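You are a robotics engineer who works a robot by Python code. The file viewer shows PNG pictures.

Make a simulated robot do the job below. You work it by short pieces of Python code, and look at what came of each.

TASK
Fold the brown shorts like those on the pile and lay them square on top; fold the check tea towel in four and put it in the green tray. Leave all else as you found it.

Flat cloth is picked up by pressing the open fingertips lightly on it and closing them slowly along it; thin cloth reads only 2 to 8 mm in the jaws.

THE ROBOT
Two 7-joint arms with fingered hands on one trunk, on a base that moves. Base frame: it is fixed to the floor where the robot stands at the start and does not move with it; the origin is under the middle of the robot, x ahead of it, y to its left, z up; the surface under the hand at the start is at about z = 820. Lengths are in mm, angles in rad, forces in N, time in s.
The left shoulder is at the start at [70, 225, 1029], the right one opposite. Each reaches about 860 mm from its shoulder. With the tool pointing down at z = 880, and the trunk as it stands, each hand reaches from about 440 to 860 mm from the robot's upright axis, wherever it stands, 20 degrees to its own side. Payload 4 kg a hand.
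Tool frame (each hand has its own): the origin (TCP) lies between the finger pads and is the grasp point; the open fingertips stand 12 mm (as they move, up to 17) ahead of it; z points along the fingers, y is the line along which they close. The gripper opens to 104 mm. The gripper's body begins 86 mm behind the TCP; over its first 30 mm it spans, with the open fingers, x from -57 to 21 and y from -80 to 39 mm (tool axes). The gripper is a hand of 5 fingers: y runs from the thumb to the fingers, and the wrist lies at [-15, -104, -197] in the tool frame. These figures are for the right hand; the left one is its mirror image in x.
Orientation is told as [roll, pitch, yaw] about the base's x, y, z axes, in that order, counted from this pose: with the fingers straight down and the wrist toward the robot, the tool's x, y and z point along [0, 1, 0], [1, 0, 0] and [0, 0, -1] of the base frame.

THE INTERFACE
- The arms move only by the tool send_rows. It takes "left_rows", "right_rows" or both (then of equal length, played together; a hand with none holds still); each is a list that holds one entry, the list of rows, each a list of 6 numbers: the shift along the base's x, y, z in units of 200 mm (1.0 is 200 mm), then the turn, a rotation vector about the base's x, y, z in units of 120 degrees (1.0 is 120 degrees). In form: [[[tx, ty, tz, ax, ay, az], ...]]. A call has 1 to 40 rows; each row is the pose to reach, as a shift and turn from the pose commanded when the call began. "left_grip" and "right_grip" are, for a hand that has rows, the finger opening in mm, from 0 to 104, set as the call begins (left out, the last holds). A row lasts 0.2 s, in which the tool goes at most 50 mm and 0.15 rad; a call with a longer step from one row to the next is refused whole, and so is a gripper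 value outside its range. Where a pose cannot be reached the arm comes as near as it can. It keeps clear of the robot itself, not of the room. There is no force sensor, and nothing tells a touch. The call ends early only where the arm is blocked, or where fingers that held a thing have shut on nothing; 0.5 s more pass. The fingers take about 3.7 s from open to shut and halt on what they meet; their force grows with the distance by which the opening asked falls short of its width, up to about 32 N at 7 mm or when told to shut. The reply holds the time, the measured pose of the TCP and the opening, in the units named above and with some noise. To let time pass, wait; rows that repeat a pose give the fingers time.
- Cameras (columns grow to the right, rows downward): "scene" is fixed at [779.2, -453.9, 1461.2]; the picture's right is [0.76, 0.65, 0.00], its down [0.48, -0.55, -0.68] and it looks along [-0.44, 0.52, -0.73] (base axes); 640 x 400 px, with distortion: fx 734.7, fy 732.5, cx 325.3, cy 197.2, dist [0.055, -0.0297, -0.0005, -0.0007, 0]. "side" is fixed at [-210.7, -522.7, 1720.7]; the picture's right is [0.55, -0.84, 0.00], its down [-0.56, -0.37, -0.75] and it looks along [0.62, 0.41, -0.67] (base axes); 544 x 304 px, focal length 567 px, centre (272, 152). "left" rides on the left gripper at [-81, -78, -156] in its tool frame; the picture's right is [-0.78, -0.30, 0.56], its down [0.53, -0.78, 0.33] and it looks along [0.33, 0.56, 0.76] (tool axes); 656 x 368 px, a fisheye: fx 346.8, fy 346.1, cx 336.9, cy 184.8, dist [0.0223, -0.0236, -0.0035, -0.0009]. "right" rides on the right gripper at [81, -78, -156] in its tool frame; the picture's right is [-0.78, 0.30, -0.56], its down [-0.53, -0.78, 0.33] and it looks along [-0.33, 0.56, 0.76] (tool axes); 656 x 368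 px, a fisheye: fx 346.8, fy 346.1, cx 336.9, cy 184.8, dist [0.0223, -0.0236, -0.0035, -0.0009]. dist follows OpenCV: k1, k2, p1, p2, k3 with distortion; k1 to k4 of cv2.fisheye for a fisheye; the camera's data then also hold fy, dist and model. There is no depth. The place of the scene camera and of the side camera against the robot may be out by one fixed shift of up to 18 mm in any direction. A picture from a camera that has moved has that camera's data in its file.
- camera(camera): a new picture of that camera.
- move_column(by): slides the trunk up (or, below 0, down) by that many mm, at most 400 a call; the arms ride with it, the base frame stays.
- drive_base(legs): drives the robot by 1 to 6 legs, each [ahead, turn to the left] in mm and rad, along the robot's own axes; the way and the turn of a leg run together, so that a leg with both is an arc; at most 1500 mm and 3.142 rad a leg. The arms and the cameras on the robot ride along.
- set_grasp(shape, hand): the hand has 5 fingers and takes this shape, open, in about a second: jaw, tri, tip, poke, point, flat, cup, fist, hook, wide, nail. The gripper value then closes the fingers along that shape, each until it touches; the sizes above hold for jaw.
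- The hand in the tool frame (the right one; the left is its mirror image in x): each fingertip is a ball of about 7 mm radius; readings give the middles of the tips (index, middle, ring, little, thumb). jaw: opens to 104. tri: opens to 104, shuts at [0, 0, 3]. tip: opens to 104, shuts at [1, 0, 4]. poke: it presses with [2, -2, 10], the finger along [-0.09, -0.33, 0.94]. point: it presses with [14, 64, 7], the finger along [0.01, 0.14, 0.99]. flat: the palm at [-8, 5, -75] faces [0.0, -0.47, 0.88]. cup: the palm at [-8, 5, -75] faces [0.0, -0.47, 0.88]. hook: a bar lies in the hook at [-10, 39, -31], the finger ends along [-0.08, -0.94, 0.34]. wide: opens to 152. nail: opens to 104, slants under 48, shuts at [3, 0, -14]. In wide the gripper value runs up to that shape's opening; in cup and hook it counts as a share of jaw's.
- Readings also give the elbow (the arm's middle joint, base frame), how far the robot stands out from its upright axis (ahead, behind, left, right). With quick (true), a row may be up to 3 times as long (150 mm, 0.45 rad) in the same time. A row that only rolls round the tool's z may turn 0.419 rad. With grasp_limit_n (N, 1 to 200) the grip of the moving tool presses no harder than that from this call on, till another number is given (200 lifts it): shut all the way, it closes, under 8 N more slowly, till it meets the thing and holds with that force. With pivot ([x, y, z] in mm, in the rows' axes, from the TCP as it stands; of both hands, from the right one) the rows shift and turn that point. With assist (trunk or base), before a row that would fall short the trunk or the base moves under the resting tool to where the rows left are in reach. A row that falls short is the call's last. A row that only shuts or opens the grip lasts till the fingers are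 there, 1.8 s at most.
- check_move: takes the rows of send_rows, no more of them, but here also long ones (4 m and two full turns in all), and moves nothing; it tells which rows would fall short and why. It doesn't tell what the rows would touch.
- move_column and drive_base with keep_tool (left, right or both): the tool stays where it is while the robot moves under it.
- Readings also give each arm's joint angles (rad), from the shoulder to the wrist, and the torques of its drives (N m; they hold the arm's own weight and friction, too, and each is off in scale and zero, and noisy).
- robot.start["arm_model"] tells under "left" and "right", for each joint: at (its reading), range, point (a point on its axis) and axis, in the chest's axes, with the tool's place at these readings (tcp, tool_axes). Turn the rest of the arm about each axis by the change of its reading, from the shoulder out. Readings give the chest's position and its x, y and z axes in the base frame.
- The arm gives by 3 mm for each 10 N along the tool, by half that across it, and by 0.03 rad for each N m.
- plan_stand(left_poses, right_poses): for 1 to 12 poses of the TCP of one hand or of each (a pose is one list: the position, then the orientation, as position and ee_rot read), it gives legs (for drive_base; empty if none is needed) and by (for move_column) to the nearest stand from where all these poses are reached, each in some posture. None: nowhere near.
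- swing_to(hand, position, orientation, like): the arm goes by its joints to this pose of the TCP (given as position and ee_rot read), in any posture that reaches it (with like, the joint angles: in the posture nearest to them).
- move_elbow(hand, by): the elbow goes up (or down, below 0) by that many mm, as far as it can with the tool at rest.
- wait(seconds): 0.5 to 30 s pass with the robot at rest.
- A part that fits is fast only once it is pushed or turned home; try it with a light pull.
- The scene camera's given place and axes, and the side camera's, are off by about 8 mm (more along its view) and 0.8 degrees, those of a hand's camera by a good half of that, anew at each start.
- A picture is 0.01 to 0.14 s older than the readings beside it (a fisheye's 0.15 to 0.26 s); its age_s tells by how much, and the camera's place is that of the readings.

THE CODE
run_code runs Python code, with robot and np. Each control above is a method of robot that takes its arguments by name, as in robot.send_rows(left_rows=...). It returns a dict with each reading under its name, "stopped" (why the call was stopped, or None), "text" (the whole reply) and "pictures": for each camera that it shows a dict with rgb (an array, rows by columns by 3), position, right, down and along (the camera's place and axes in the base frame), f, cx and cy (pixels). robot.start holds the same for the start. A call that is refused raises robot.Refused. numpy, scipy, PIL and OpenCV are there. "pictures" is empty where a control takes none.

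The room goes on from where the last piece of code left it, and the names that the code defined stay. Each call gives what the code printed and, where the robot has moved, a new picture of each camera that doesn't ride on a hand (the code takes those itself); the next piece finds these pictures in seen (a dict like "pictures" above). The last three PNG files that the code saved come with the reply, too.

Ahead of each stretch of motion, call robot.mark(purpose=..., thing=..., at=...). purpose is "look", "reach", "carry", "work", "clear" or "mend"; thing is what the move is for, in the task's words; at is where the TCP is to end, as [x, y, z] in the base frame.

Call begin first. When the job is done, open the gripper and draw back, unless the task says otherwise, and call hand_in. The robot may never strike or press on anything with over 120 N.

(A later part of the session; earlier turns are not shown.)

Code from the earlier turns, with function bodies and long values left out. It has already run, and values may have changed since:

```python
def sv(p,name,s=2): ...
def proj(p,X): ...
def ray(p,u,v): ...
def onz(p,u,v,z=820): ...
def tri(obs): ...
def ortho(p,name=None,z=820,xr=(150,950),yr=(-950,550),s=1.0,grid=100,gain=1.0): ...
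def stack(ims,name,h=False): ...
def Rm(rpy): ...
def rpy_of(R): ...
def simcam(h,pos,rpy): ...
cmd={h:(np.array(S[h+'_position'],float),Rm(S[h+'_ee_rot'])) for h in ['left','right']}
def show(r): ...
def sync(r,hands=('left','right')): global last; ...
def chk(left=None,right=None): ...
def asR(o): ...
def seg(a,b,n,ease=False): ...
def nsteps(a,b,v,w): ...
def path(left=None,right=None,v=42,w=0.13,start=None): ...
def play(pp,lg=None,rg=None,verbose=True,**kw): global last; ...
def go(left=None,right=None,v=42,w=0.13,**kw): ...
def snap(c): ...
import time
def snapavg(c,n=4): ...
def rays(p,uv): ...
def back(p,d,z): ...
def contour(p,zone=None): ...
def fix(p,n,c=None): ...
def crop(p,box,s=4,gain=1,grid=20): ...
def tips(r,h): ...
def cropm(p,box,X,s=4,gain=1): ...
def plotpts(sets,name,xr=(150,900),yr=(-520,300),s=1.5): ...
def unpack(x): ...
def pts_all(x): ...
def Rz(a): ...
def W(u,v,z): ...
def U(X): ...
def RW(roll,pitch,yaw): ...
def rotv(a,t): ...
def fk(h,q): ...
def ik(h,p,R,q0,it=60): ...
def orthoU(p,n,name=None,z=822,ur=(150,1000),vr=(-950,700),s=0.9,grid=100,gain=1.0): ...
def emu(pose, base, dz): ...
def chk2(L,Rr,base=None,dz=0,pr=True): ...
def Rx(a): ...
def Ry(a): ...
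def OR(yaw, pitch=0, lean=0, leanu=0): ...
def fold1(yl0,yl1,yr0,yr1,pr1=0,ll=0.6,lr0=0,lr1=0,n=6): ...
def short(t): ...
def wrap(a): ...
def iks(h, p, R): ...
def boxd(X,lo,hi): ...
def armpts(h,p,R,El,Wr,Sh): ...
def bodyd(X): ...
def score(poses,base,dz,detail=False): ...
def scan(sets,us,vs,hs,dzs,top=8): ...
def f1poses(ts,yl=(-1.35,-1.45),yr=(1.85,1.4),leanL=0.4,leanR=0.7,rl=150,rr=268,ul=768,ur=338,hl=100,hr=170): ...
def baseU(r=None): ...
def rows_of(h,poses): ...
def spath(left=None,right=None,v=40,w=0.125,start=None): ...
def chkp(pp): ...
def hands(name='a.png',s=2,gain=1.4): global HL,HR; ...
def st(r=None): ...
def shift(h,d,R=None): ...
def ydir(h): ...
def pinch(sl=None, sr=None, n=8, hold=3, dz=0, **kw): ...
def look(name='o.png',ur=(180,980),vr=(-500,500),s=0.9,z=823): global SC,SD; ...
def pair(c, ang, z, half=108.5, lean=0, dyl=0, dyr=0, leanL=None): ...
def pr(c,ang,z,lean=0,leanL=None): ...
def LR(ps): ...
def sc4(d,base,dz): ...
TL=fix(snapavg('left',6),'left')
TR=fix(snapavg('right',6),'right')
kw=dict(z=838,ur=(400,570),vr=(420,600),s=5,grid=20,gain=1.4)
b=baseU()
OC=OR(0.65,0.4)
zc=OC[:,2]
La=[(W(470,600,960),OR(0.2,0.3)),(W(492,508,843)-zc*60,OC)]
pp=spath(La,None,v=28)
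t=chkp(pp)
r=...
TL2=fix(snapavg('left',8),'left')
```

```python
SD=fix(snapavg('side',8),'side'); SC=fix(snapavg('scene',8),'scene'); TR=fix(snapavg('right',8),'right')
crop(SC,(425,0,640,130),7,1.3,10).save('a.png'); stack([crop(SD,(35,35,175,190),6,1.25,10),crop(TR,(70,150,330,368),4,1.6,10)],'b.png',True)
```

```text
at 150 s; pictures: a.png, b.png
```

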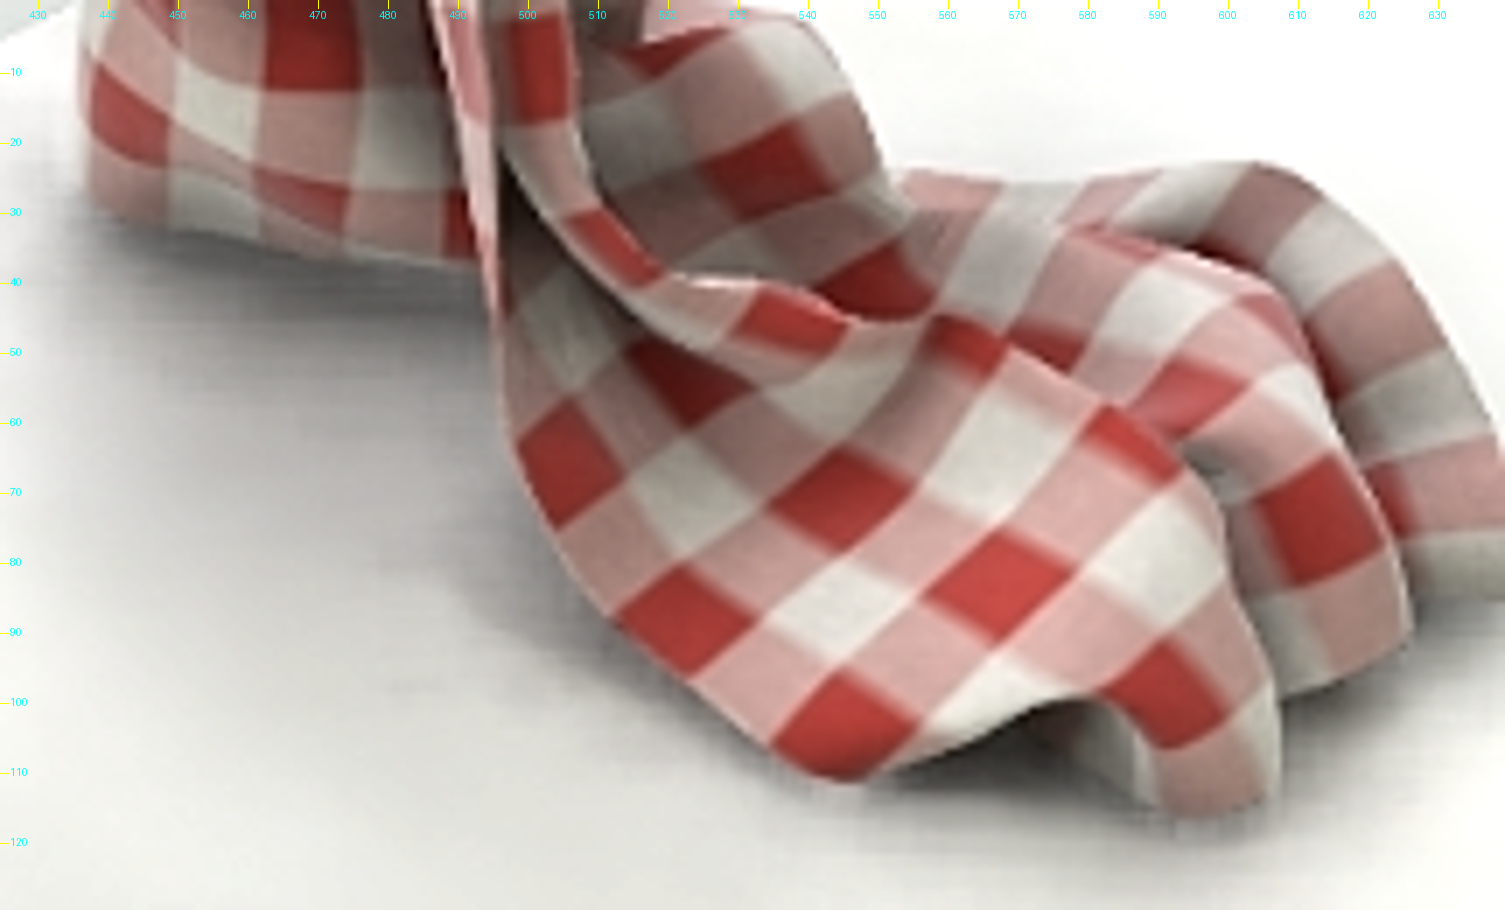

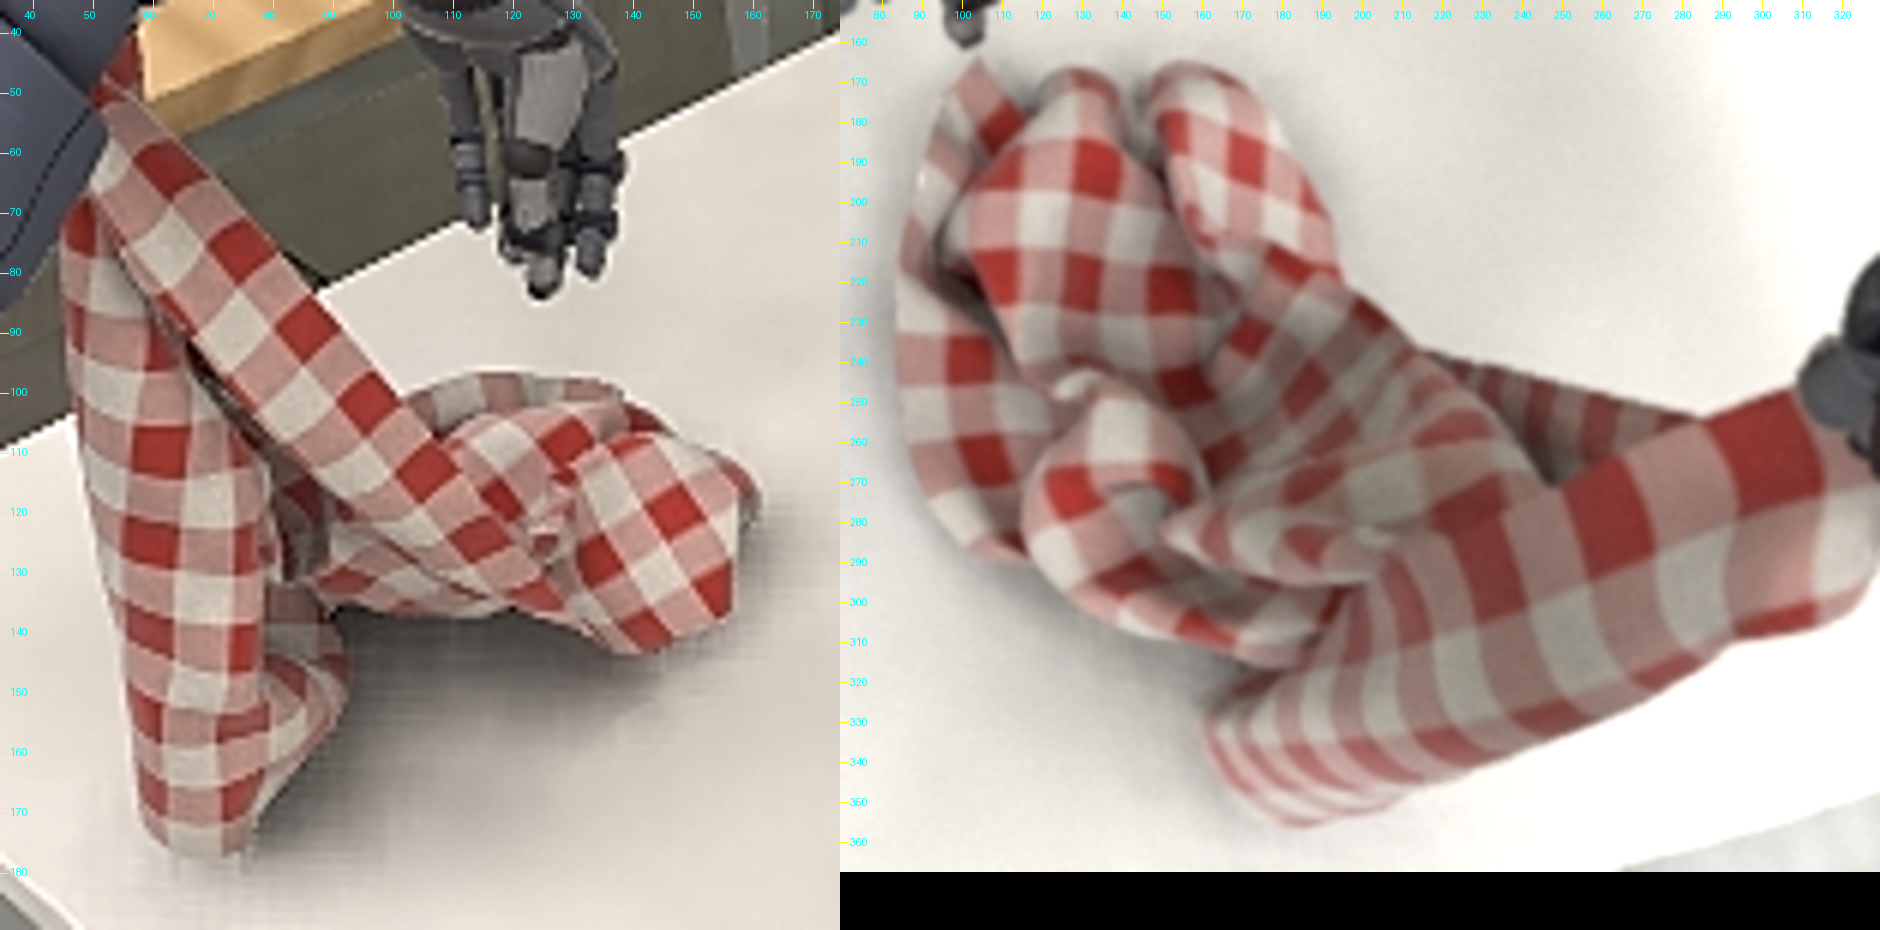

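```python
robot.mark(purpose='work',thing='check tea towel, draw the red edge out along the table',at=list(map(float,W(530,-110,885))))
Ra=[(W(400,270,1120),OR(-0.6,-0.05)),(W(500,80,990),OR(-0.7)),(W(530,-30,915),OR(-0.8)),(W(530,-110,890),OR(-0.8))]
La=[(W(500,530,960),OR(0.4,0.3)),(W(490,500,990),OR(0.0,0.2)),(W(480,470,1000),OR(-0.2,0.15)),(W(475,450,1000),OR(-0.3,0.15))]
pp=spath(La,Ra,v=28); t=chkp(pp); print(len(pp['left']),t)
if t.startswith('every'):
    r=play(pp,lg=44); st(); time.sleep(.5); hands(gain=1.3)
```

```text
23 every row is in reach
left [544.3, 362.6, 1000.1] [0.004, 0.148, -0.468] grip 42.7 q [1.548, 0.525, -1.838, 1.717, 1.105, -0.96, 0.913] elb [358.0, 680.0, 1295.0]
right [502.0, -198.9, 890.6] [-0.002, 0.002, -0.969] grip 0.0 q [1.442, 1.175, -2.11, 1.609, 0.688, -0.995, 1.922] elb [204.0, -217.0, 1278.0]
t 155.5 stopped None base [-7.7, 306.3, -0.003] chest [-6.0, 306.0, 1307.0]
left U [ 474.6  450.  1000.1] grip 42.7 tipsU [[499.5, 435.4, 992.0], [504.6, 452.1, 991.7], [446.8, 458.8, 1000.7]] tq [18.77, 0.75, 6.81, -0.31, -0.42, 0.75, 0.19]
right U [ 528.5 -110.6  890.6] grip 0.0 tipsU [[532.5, -105.8, 887.6], [522.8, -120.9, 886.0], [526.1, -111.5, 889.6]] tq [8.02, 0.65, 5.04, 0.26, -0.49, -0.53, 0.09]
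at 156 s; pictures: scene, side, a.png
```

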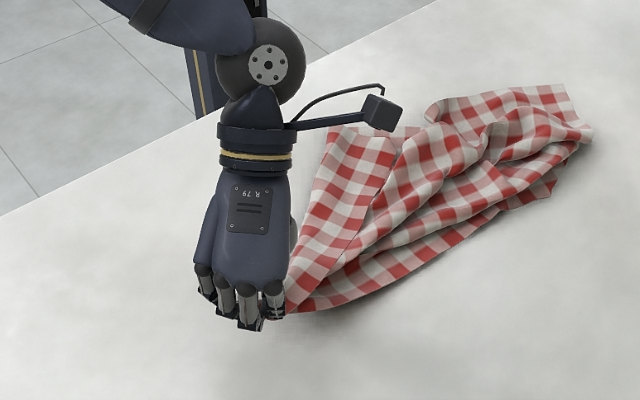

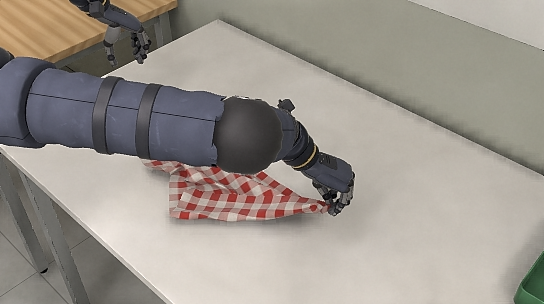

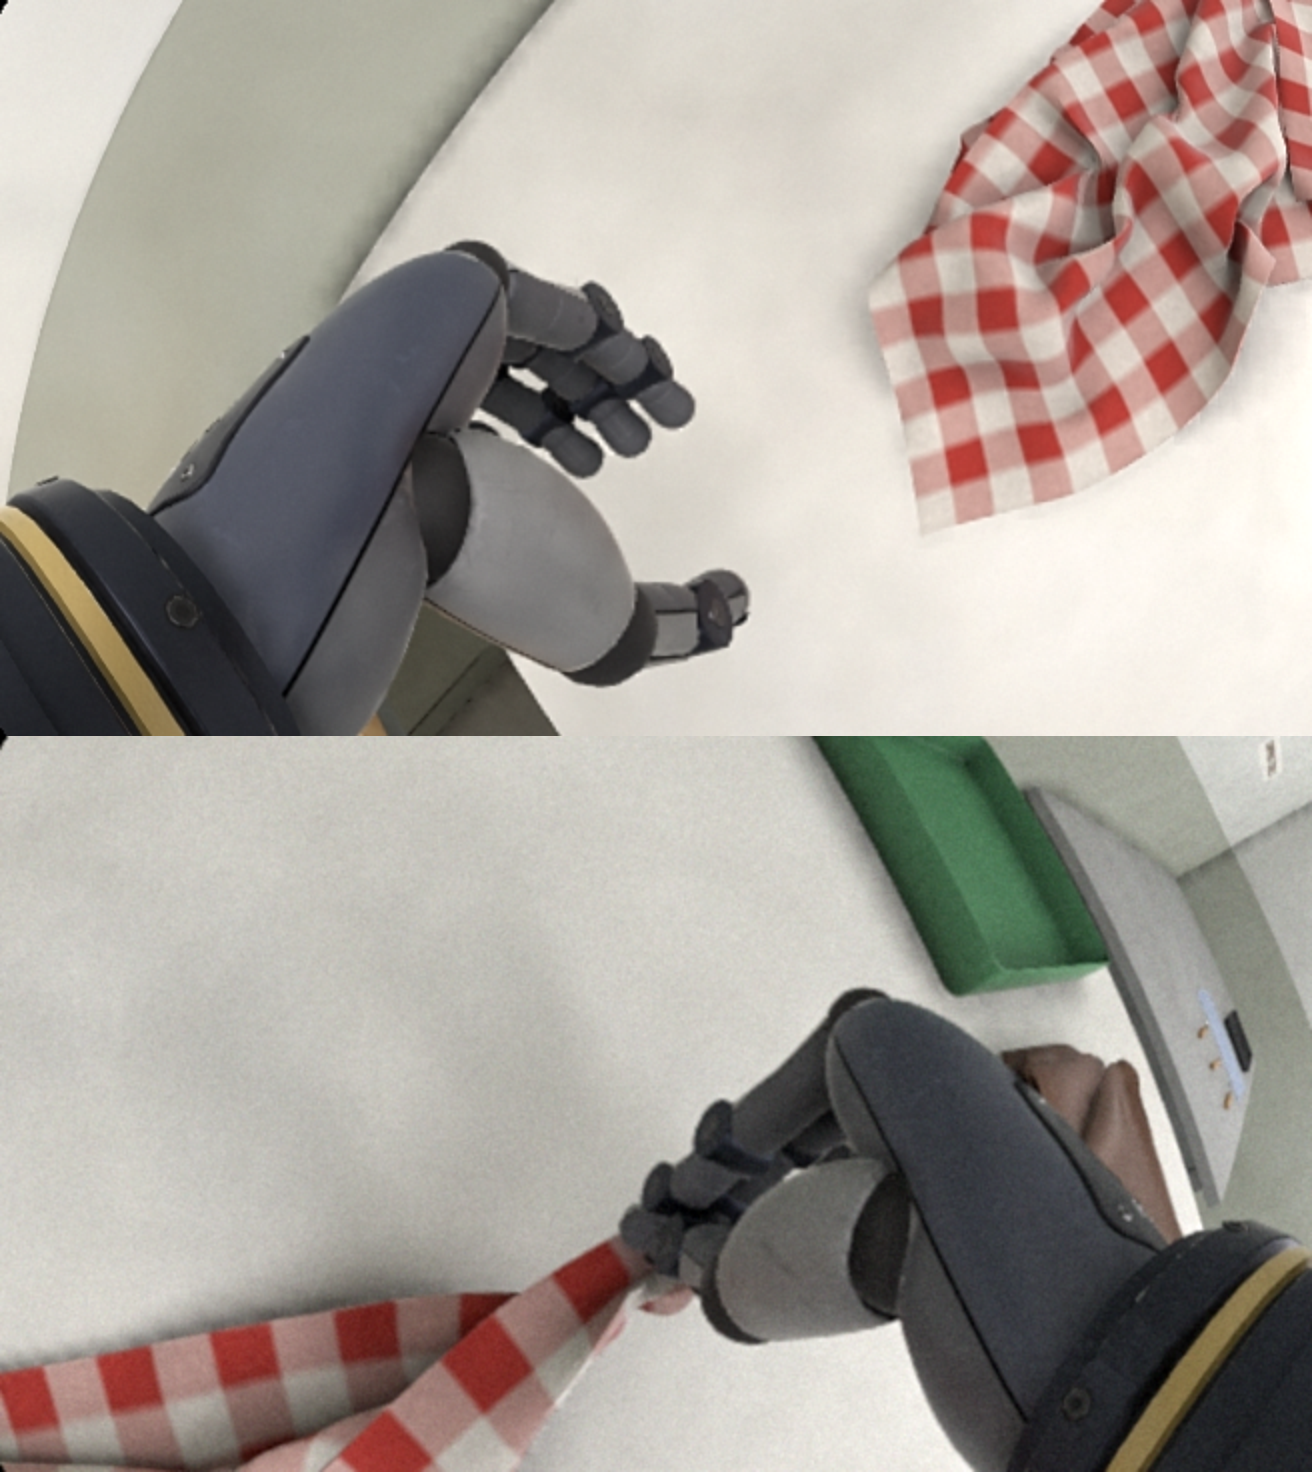

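```python
SD=fix(snapavg('side',6),'side'); SC=fix(snapavg('scene',6),'scene'); TL=fix(snapavg('left',6),'left')
crop(SC,(270,70,610,340),4,1.3,20).save('a.png')
kw=dict(z=823,ur=(280,640),vr=(-150,520),s=2,grid=50,gain=1.3)
stack([orthoU(SC,'scene',**kw),orthoU(TL,'left',**kw)],'b.png')
crop(SC,(470,130,600,230),10,1.4,10).save('c.png')
```

```text
at 163 s; pictures: a.png, b.png, c.png
```

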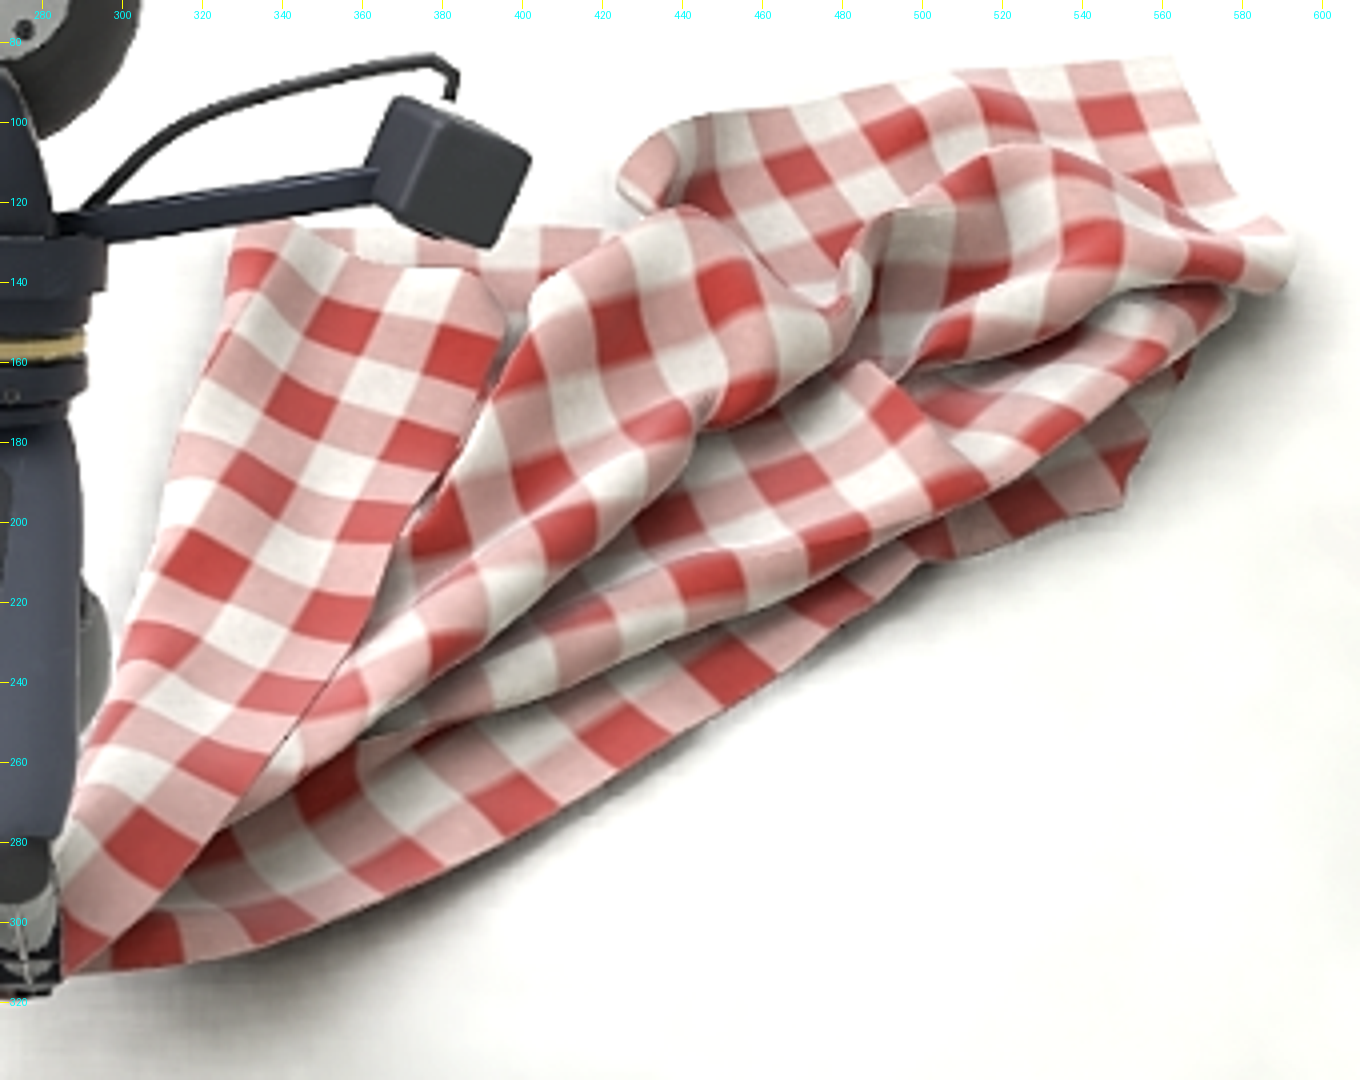

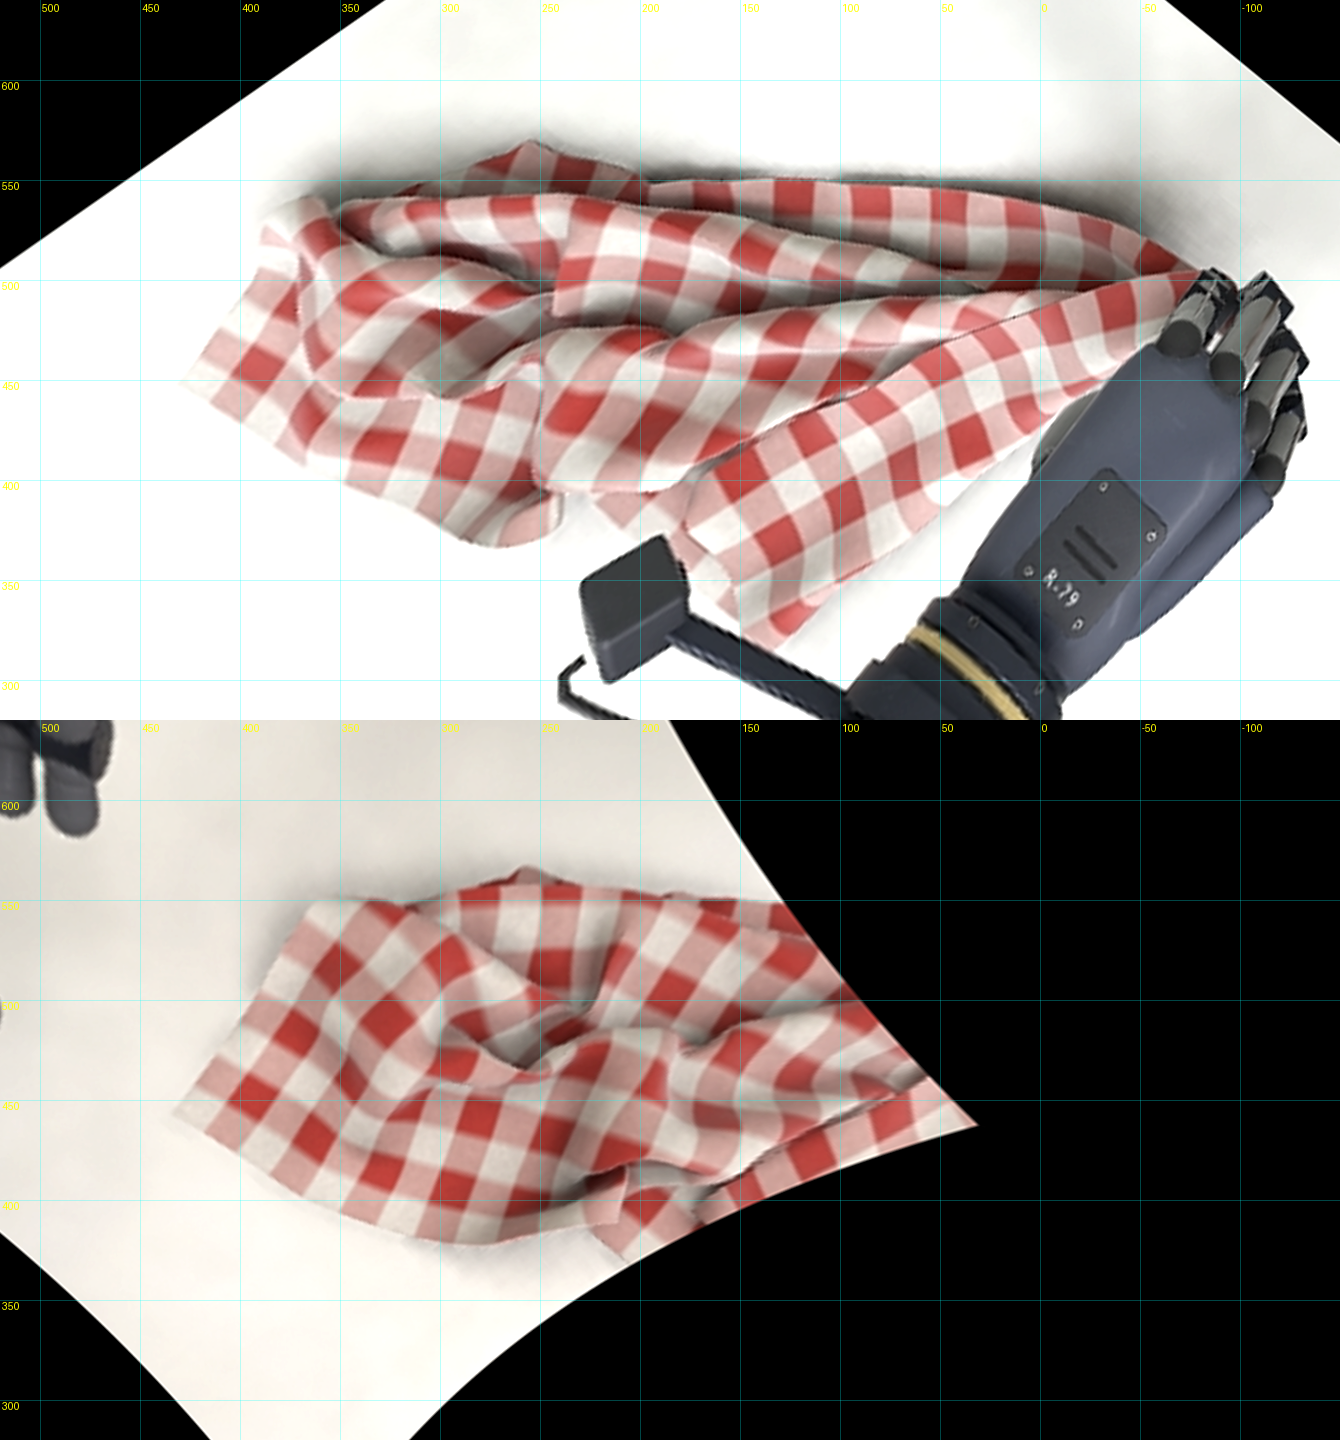

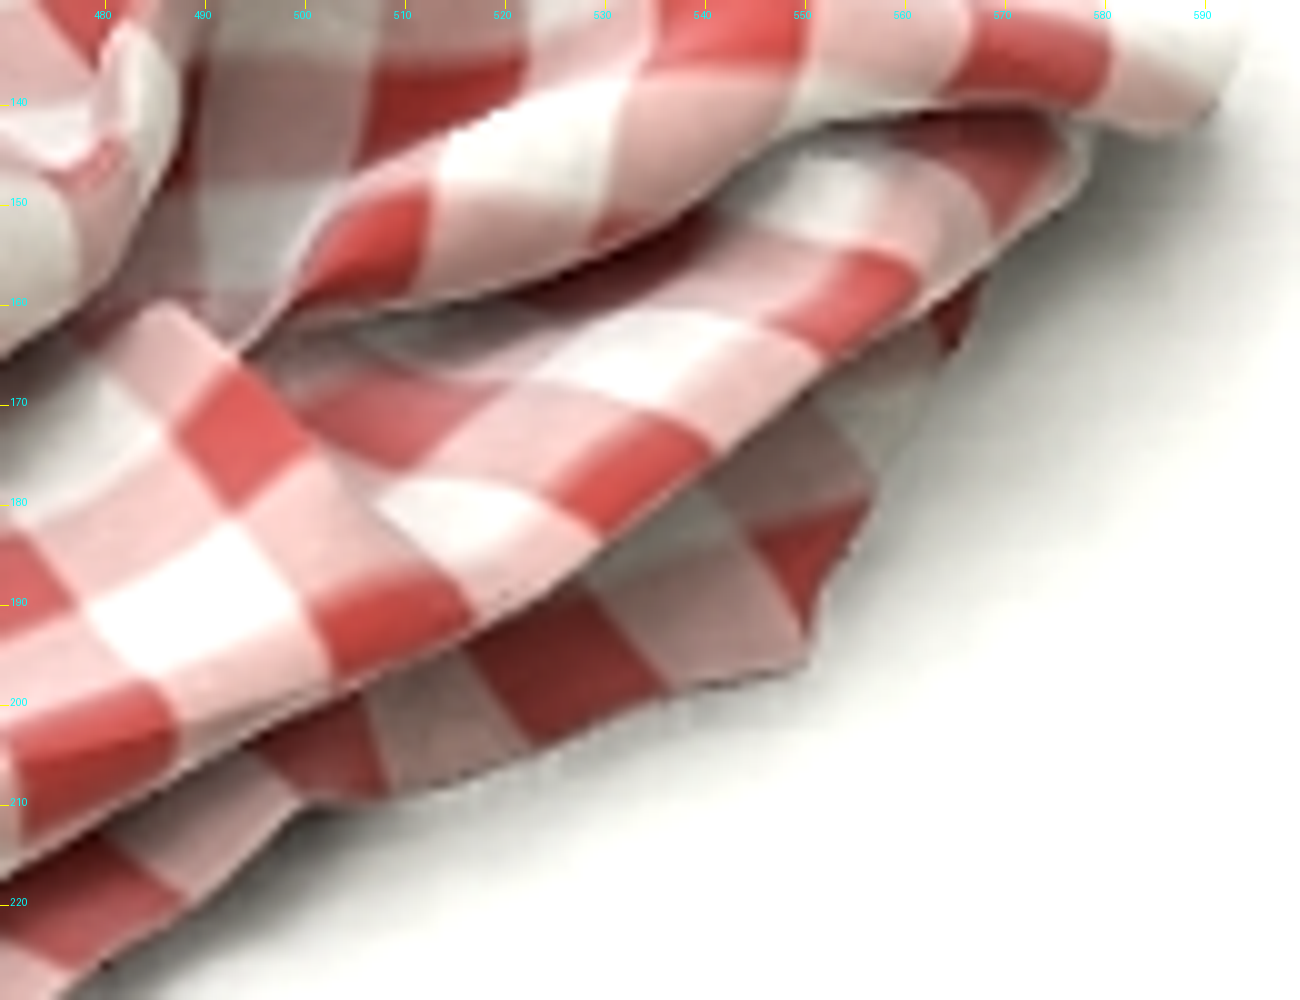

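```python
robot.mark(purpose='reach',thing='check tea towel, corner of the short edge',at=list(map(float,W(385,165,845))))
La=[(W(400,330,960),OR(-0.8,-0.1)),(W(350,240,915),OR(-1.1,-0.3))]
pp=spath(La,None,v=32); t=chkp(pp); print(len(pp['left']),t)
if t.startswith('every'):
    r=play(pp,lg=30); st(); time.sleep(.5)
    SD=fix(snapavg('side',6),'side'); SC=fix(snapavg('scene',6),'scene'); TL2=fix(snapavg('left',6),'left')
    crop(TL2,(250,0,656,368),3,1.4,20).save('a.png'); crop(SC,(315,105,445,205),9,1.25,10).save('b.png')
```

```text
9 every row is in reach
left [385.1, 176.2, 915.1] [0.005, -0.298, -1.271] grip 27.4 q [1.143, 0.351, -1.866, 1.833, 0.36, -0.461, 0.841] elb [349.0, 626.0, 1172.0]
right [502.2, -199.2, 890.3] [-0.002, 0.002, -0.969] grip 0.0 q [1.438, 1.173, -2.11, 1.607, 0.686, -0.995, 1.925] elb [205.0, -217.0, 1279.0]
t 165.9 stopped None base [-7.7, 306.3, -0.003] chest [-6.2, 305.2, 1308.1]
left U [349.5 239.2 915.1] grip 27.4 tipsU [[354.1, 216.9, 917.9], [369.4, 224.4, 917.6], [340.3, 258.0, 905.5]] tq [15.62, -0.02, 5.88, 3.35, -0.44, 0.95, 0.2]
right U [ 528.8 -110.8  890.3] grip 0.0 tipsU [[532.8, -106.1, 887.3], [523.0, -121.1, 885.7], [526.4, -111.8, 889.3]] tq [7.58, 0.93, 5.01, 0.07, -0.39, -0.37, 0.06]
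at 170 s; pictures: scene, side, a.png, b.png
```

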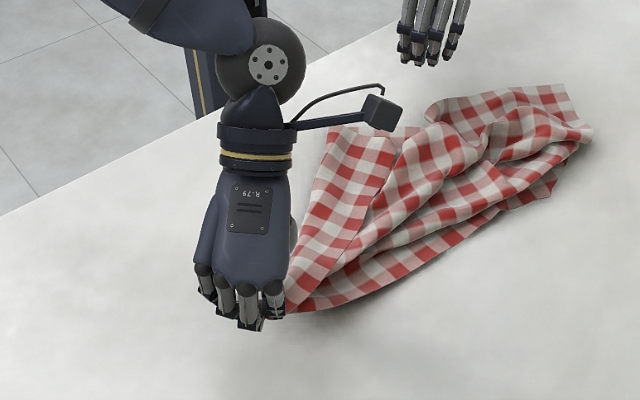

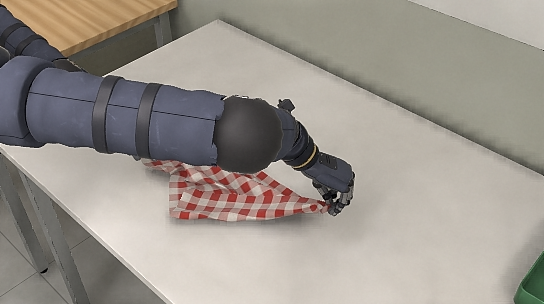

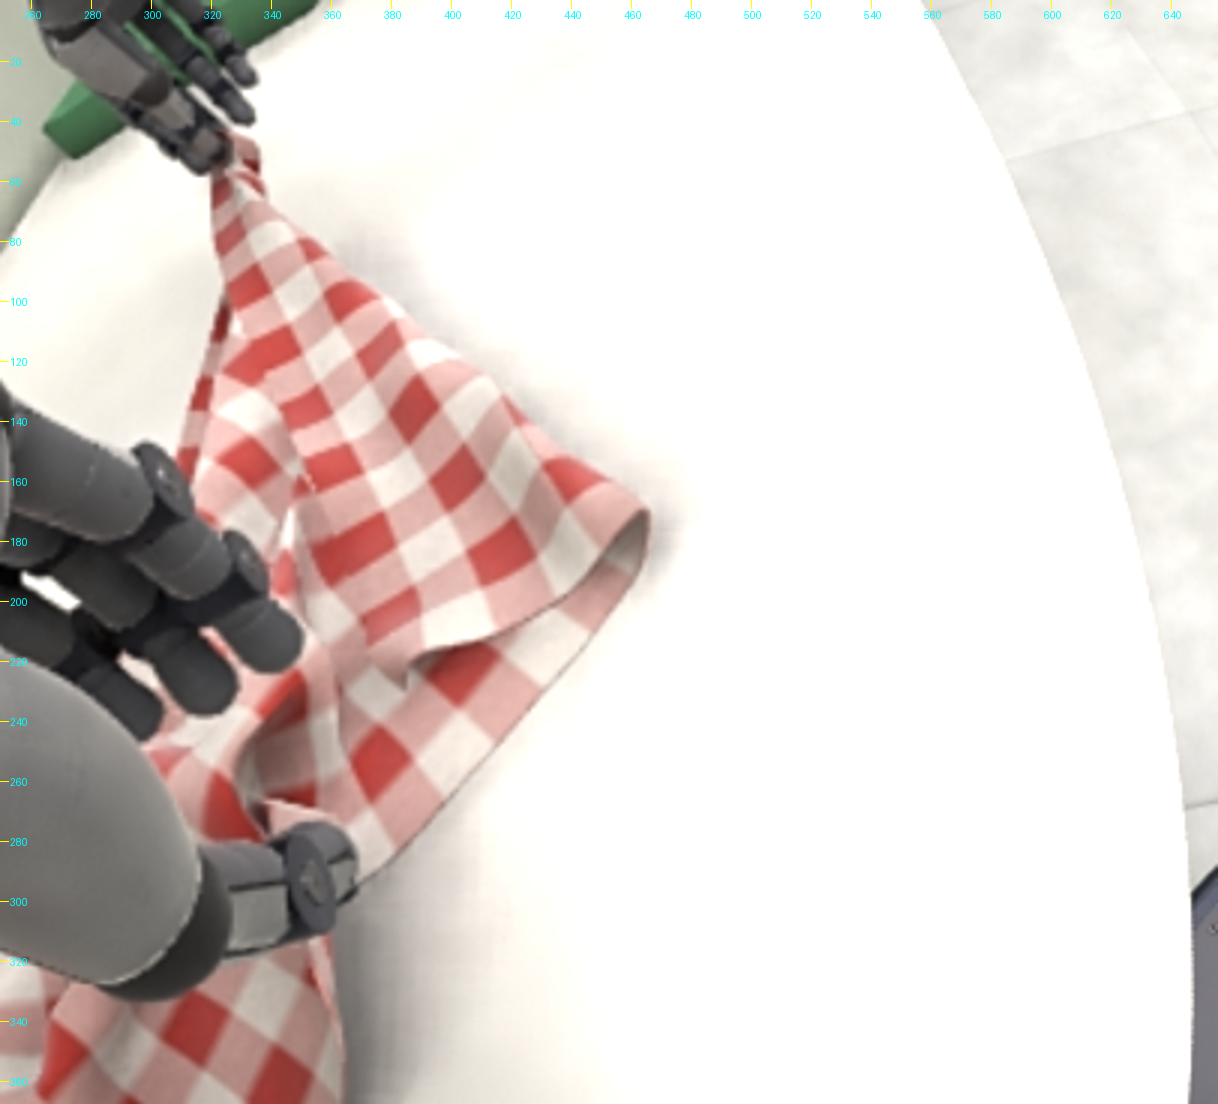

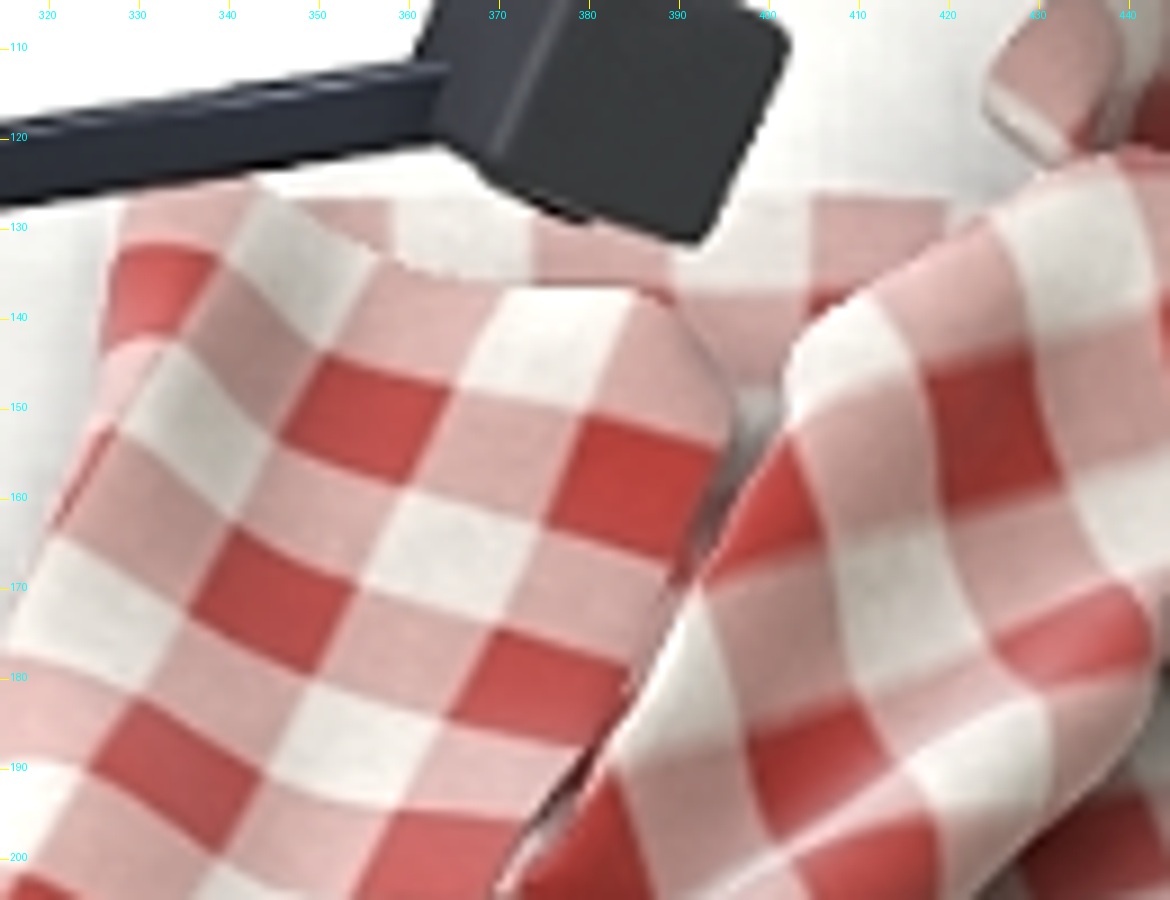

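```python
crop(TL2,(335,150,475,270),9,1.35,10).save('a.png')
for nm,a,b_ in [('1|2',(385,137),(391,214)),('2|3',(370.5,137),(413,211)),('3|4',(356.5,133),(438,199)),('4|5',(343,125),(454,180)),('in 1|2',(380,151),(388,193)),('in 2|3',(365,148),(406,187)),('in3|4',(350.5,144),(428,181))]:
    X,e=tri([(SC,*a),(TL2,*b_)]); print(nm,U(X).round(1),e)
```

```text
1|2 [382.8 166.5 834.6] [0.6, 0.6]
2|3 [365.8 160.2 826. ] [0.9, 0.9]
3|4 [345.7 152.1 823.4] [1.1, 1.1]
4|5 [328.9 142.6 831.1] [2.0, 2.0]
in 1|2 [394.1 144.2 833. ] [3.5, 3.5]
in 2|3 [376.9 137.6 829.3] [1.8, 1.8]
in3|4 [357.  132.1 824.8] [1.3, 1.3]
at 170 s; pictures: a.png
```

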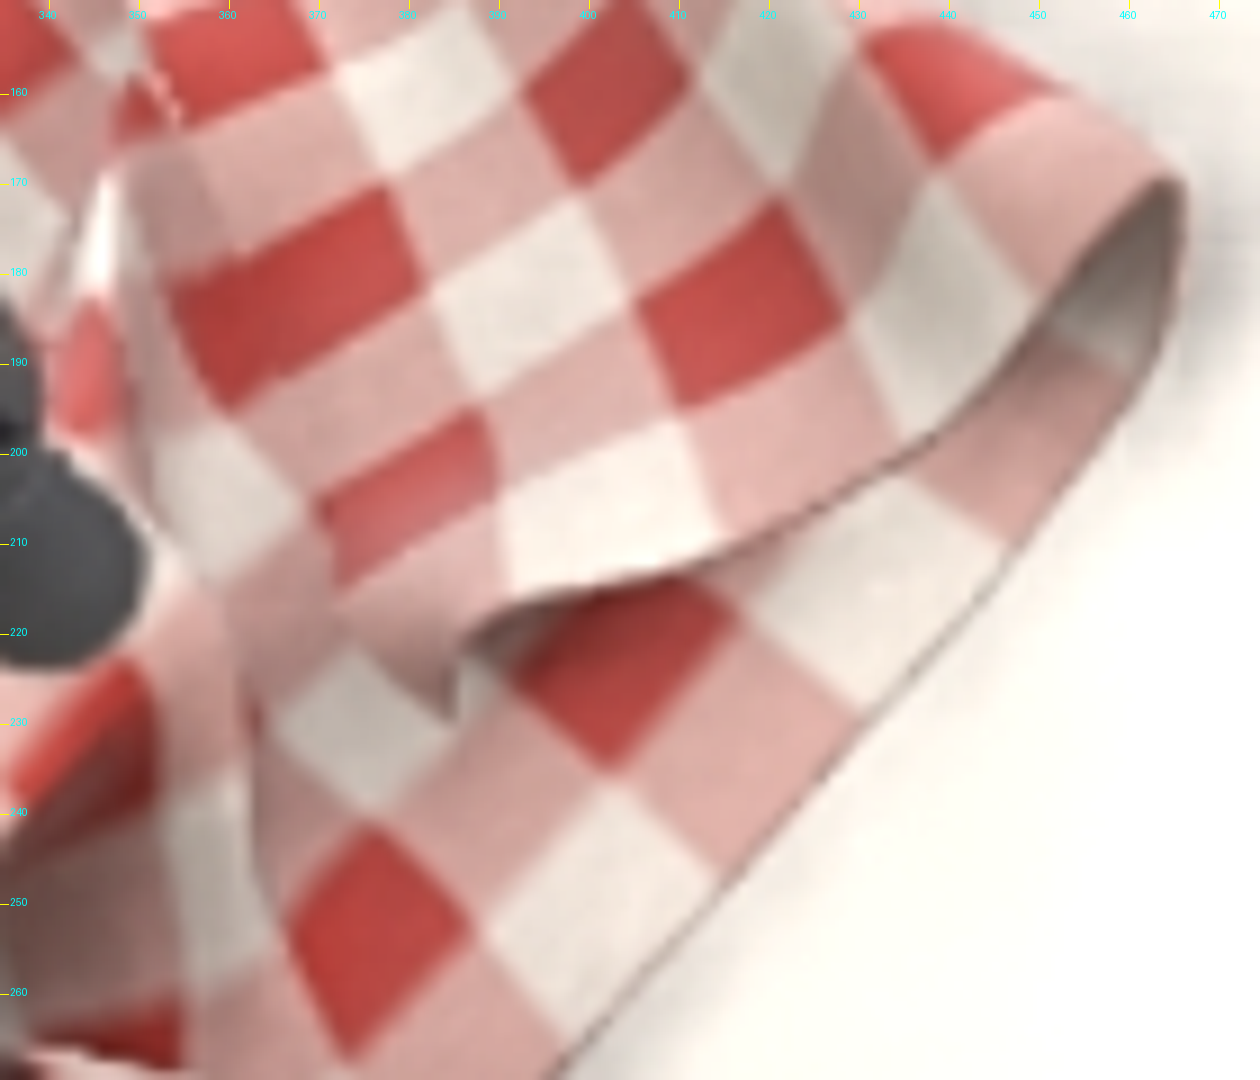

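```python
OB=OR(-1.1,0.05)
La=[(W(380,180,885),OR(-1.1,-0.1)),(W(389.5,154,858),OB),(W(389.5,154,845),OB),(W(389.5,154,834.5),OB)]
pp=spath(La,None,v=16); t=chkp(pp); print(len(pp['left']),t)
if t.startswith('every'):
    r=play(pp,lg=43,verbose=False); st(); time.sleep(.4)
    TL2=fix(snapavg('left',3),'left'); SC=fix(snapavg('scene',3),'scene')
    stack([crop(TL2,(270,130,500,368),4,1.4,20),crop(SC,(315,80,465,215),6,1.25,10)],'a.png',True)
```

```text
9 every row is in reach
left U [388.4 153.  835.6] grip 40.8 tipsU [[396.0, 124.3, 829.6], [411.4, 132.9, 830.2], [375.7, 179.6, 834.0]] tq [17.07, -3.17, 5.18, 1.6, -0.3, 0.88, 0.14]
right U [ 528.6 -110.5  890.4] grip 0.0 tipsU [[532.6, -105.8, 887.4], [524.4, -121.7, 885.4], [526.6, -112.6, 889.6]] tq [7.93, 1.47, 5.02, 0.39, -0.38, -0.51, -0.06]
at 177 s; pictures: scene, side, a.png
```

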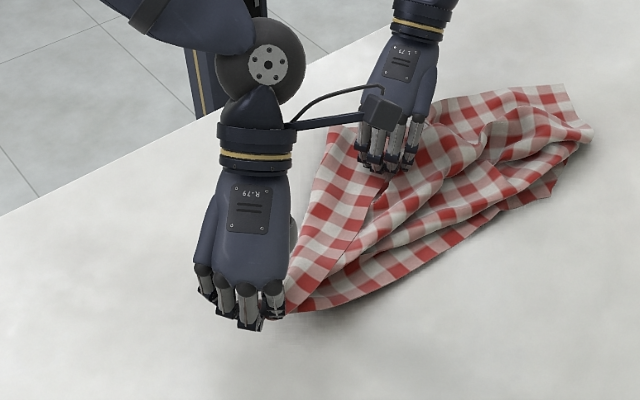

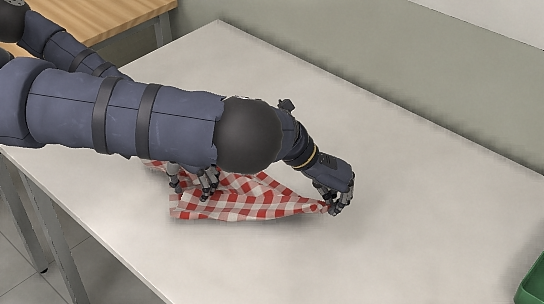

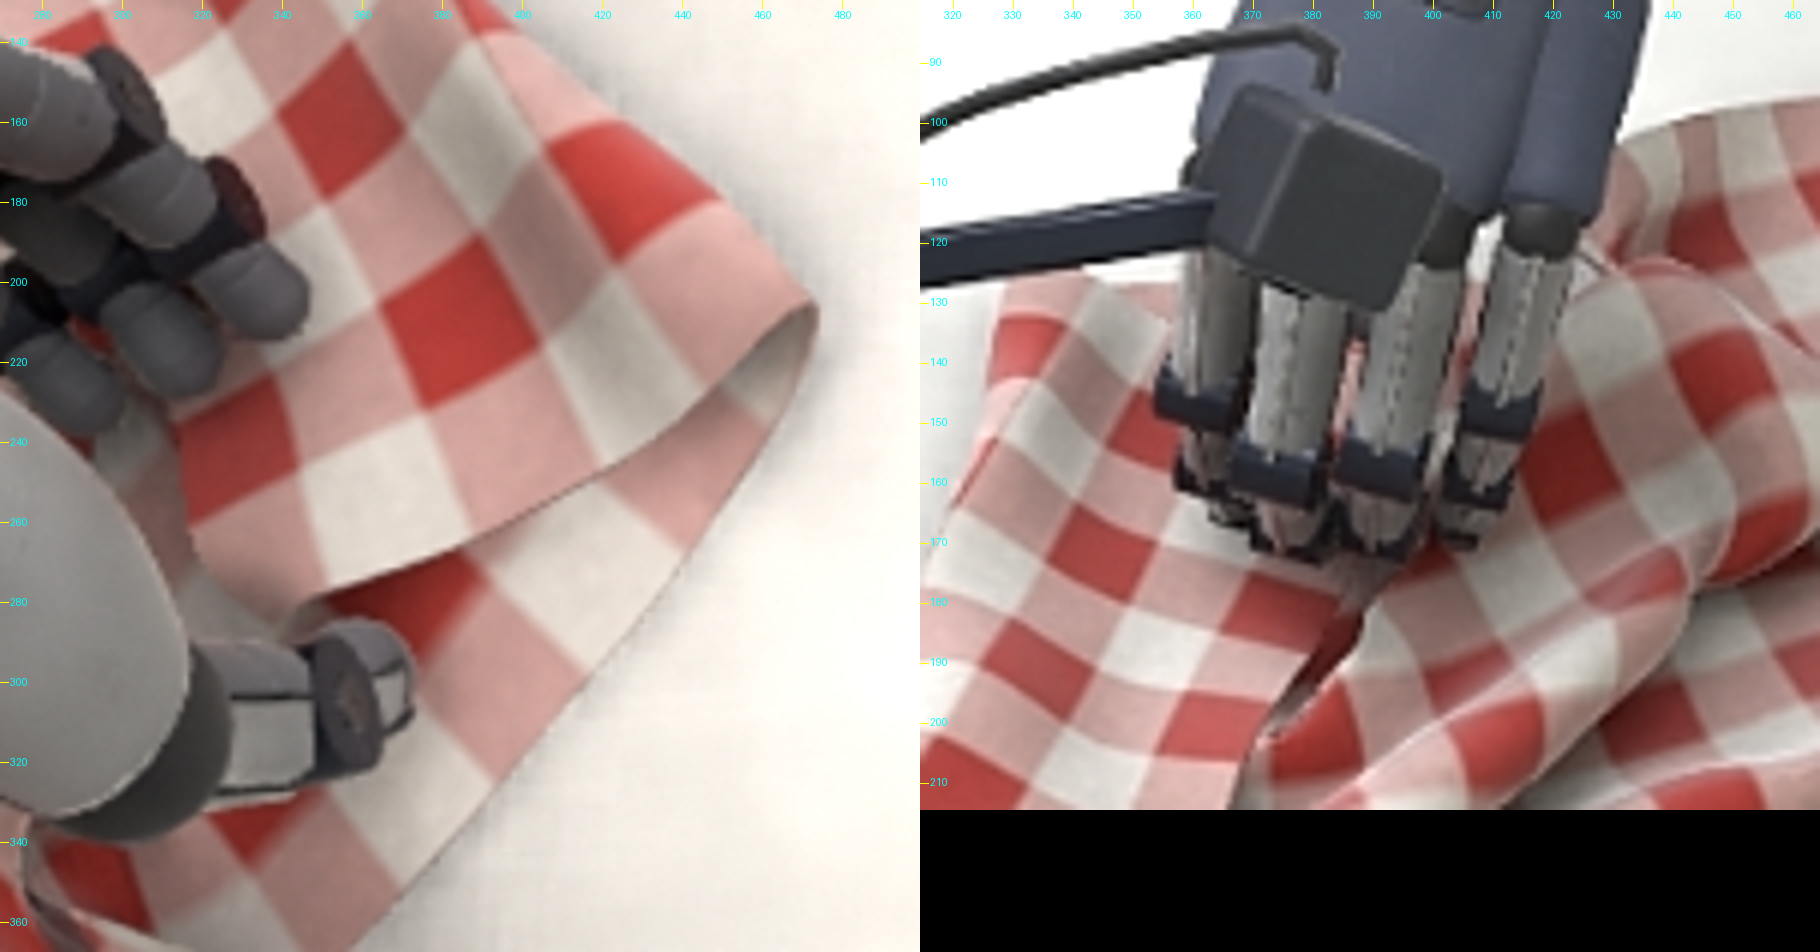

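```python
OB=OR(-1.1,0.005); y=OB[:,1].copy(); y[2]=0
a=(W(389.5,154,833.7),OB); e=(a[0]+y*19+[0,0,0.3],OB)
r=play({'left':[a]+seg(a,e,8)+[e]*3},lg=0,verbose=False); st()
r=go(left=[shift('left',[-5,5,45])],v=12,verbose=False); st(); time.sleep(.4)
TL2=fix(snapavg('left',3),'left'); SC=fix(snapavg('scene',3),'scene')
stack([crop(TL2,(270,100,540,368),4,1.4,20),crop(SC,(305,60,475,215),5,1.25,10)],'a.png',True)
```

```text
left U [396.8 136.1 835.5] grip 0.0 tipsU [[393.7, 129.0, 830.8], [410.8, 139.2, 831.9], [392.6, 144.0, 831.5]] tq [15.6, -3.74, 3.56, 3.0, -0.1, 0.67, 0.18]
right U [ 528.4 -110.7  890.3] grip 0.0 tipsU [[532.5, -105.9, 887.3], [524.2, -121.8, 885.3], [526.0, -111.2, 889.2]] tq [7.82, 1.28, 4.77, -0.16, -0.45, -0.58, 0.06]
left U [392.5 142.3 879.8] grip 0.0 tipsU [[389.4, 135.2, 875.1], [406.5, 145.4, 876.2], [388.3, 150.1, 875.8]] tq [16.63, -4.45, 5.02, 3.21, -0.08, 0.88, 0.1]
right U [ 528.6 -110.5  890.4] grip 0.0 tipsU [[532.6, -105.8, 887.4], [524.4, -121.7, 885.4], [526.2, -111.1, 889.3]] tq [7.83, 1.06, 4.97, -0.43, -0.44, -0.6, 0.1]
at 181 s; pictures: scene, side, a.png
```

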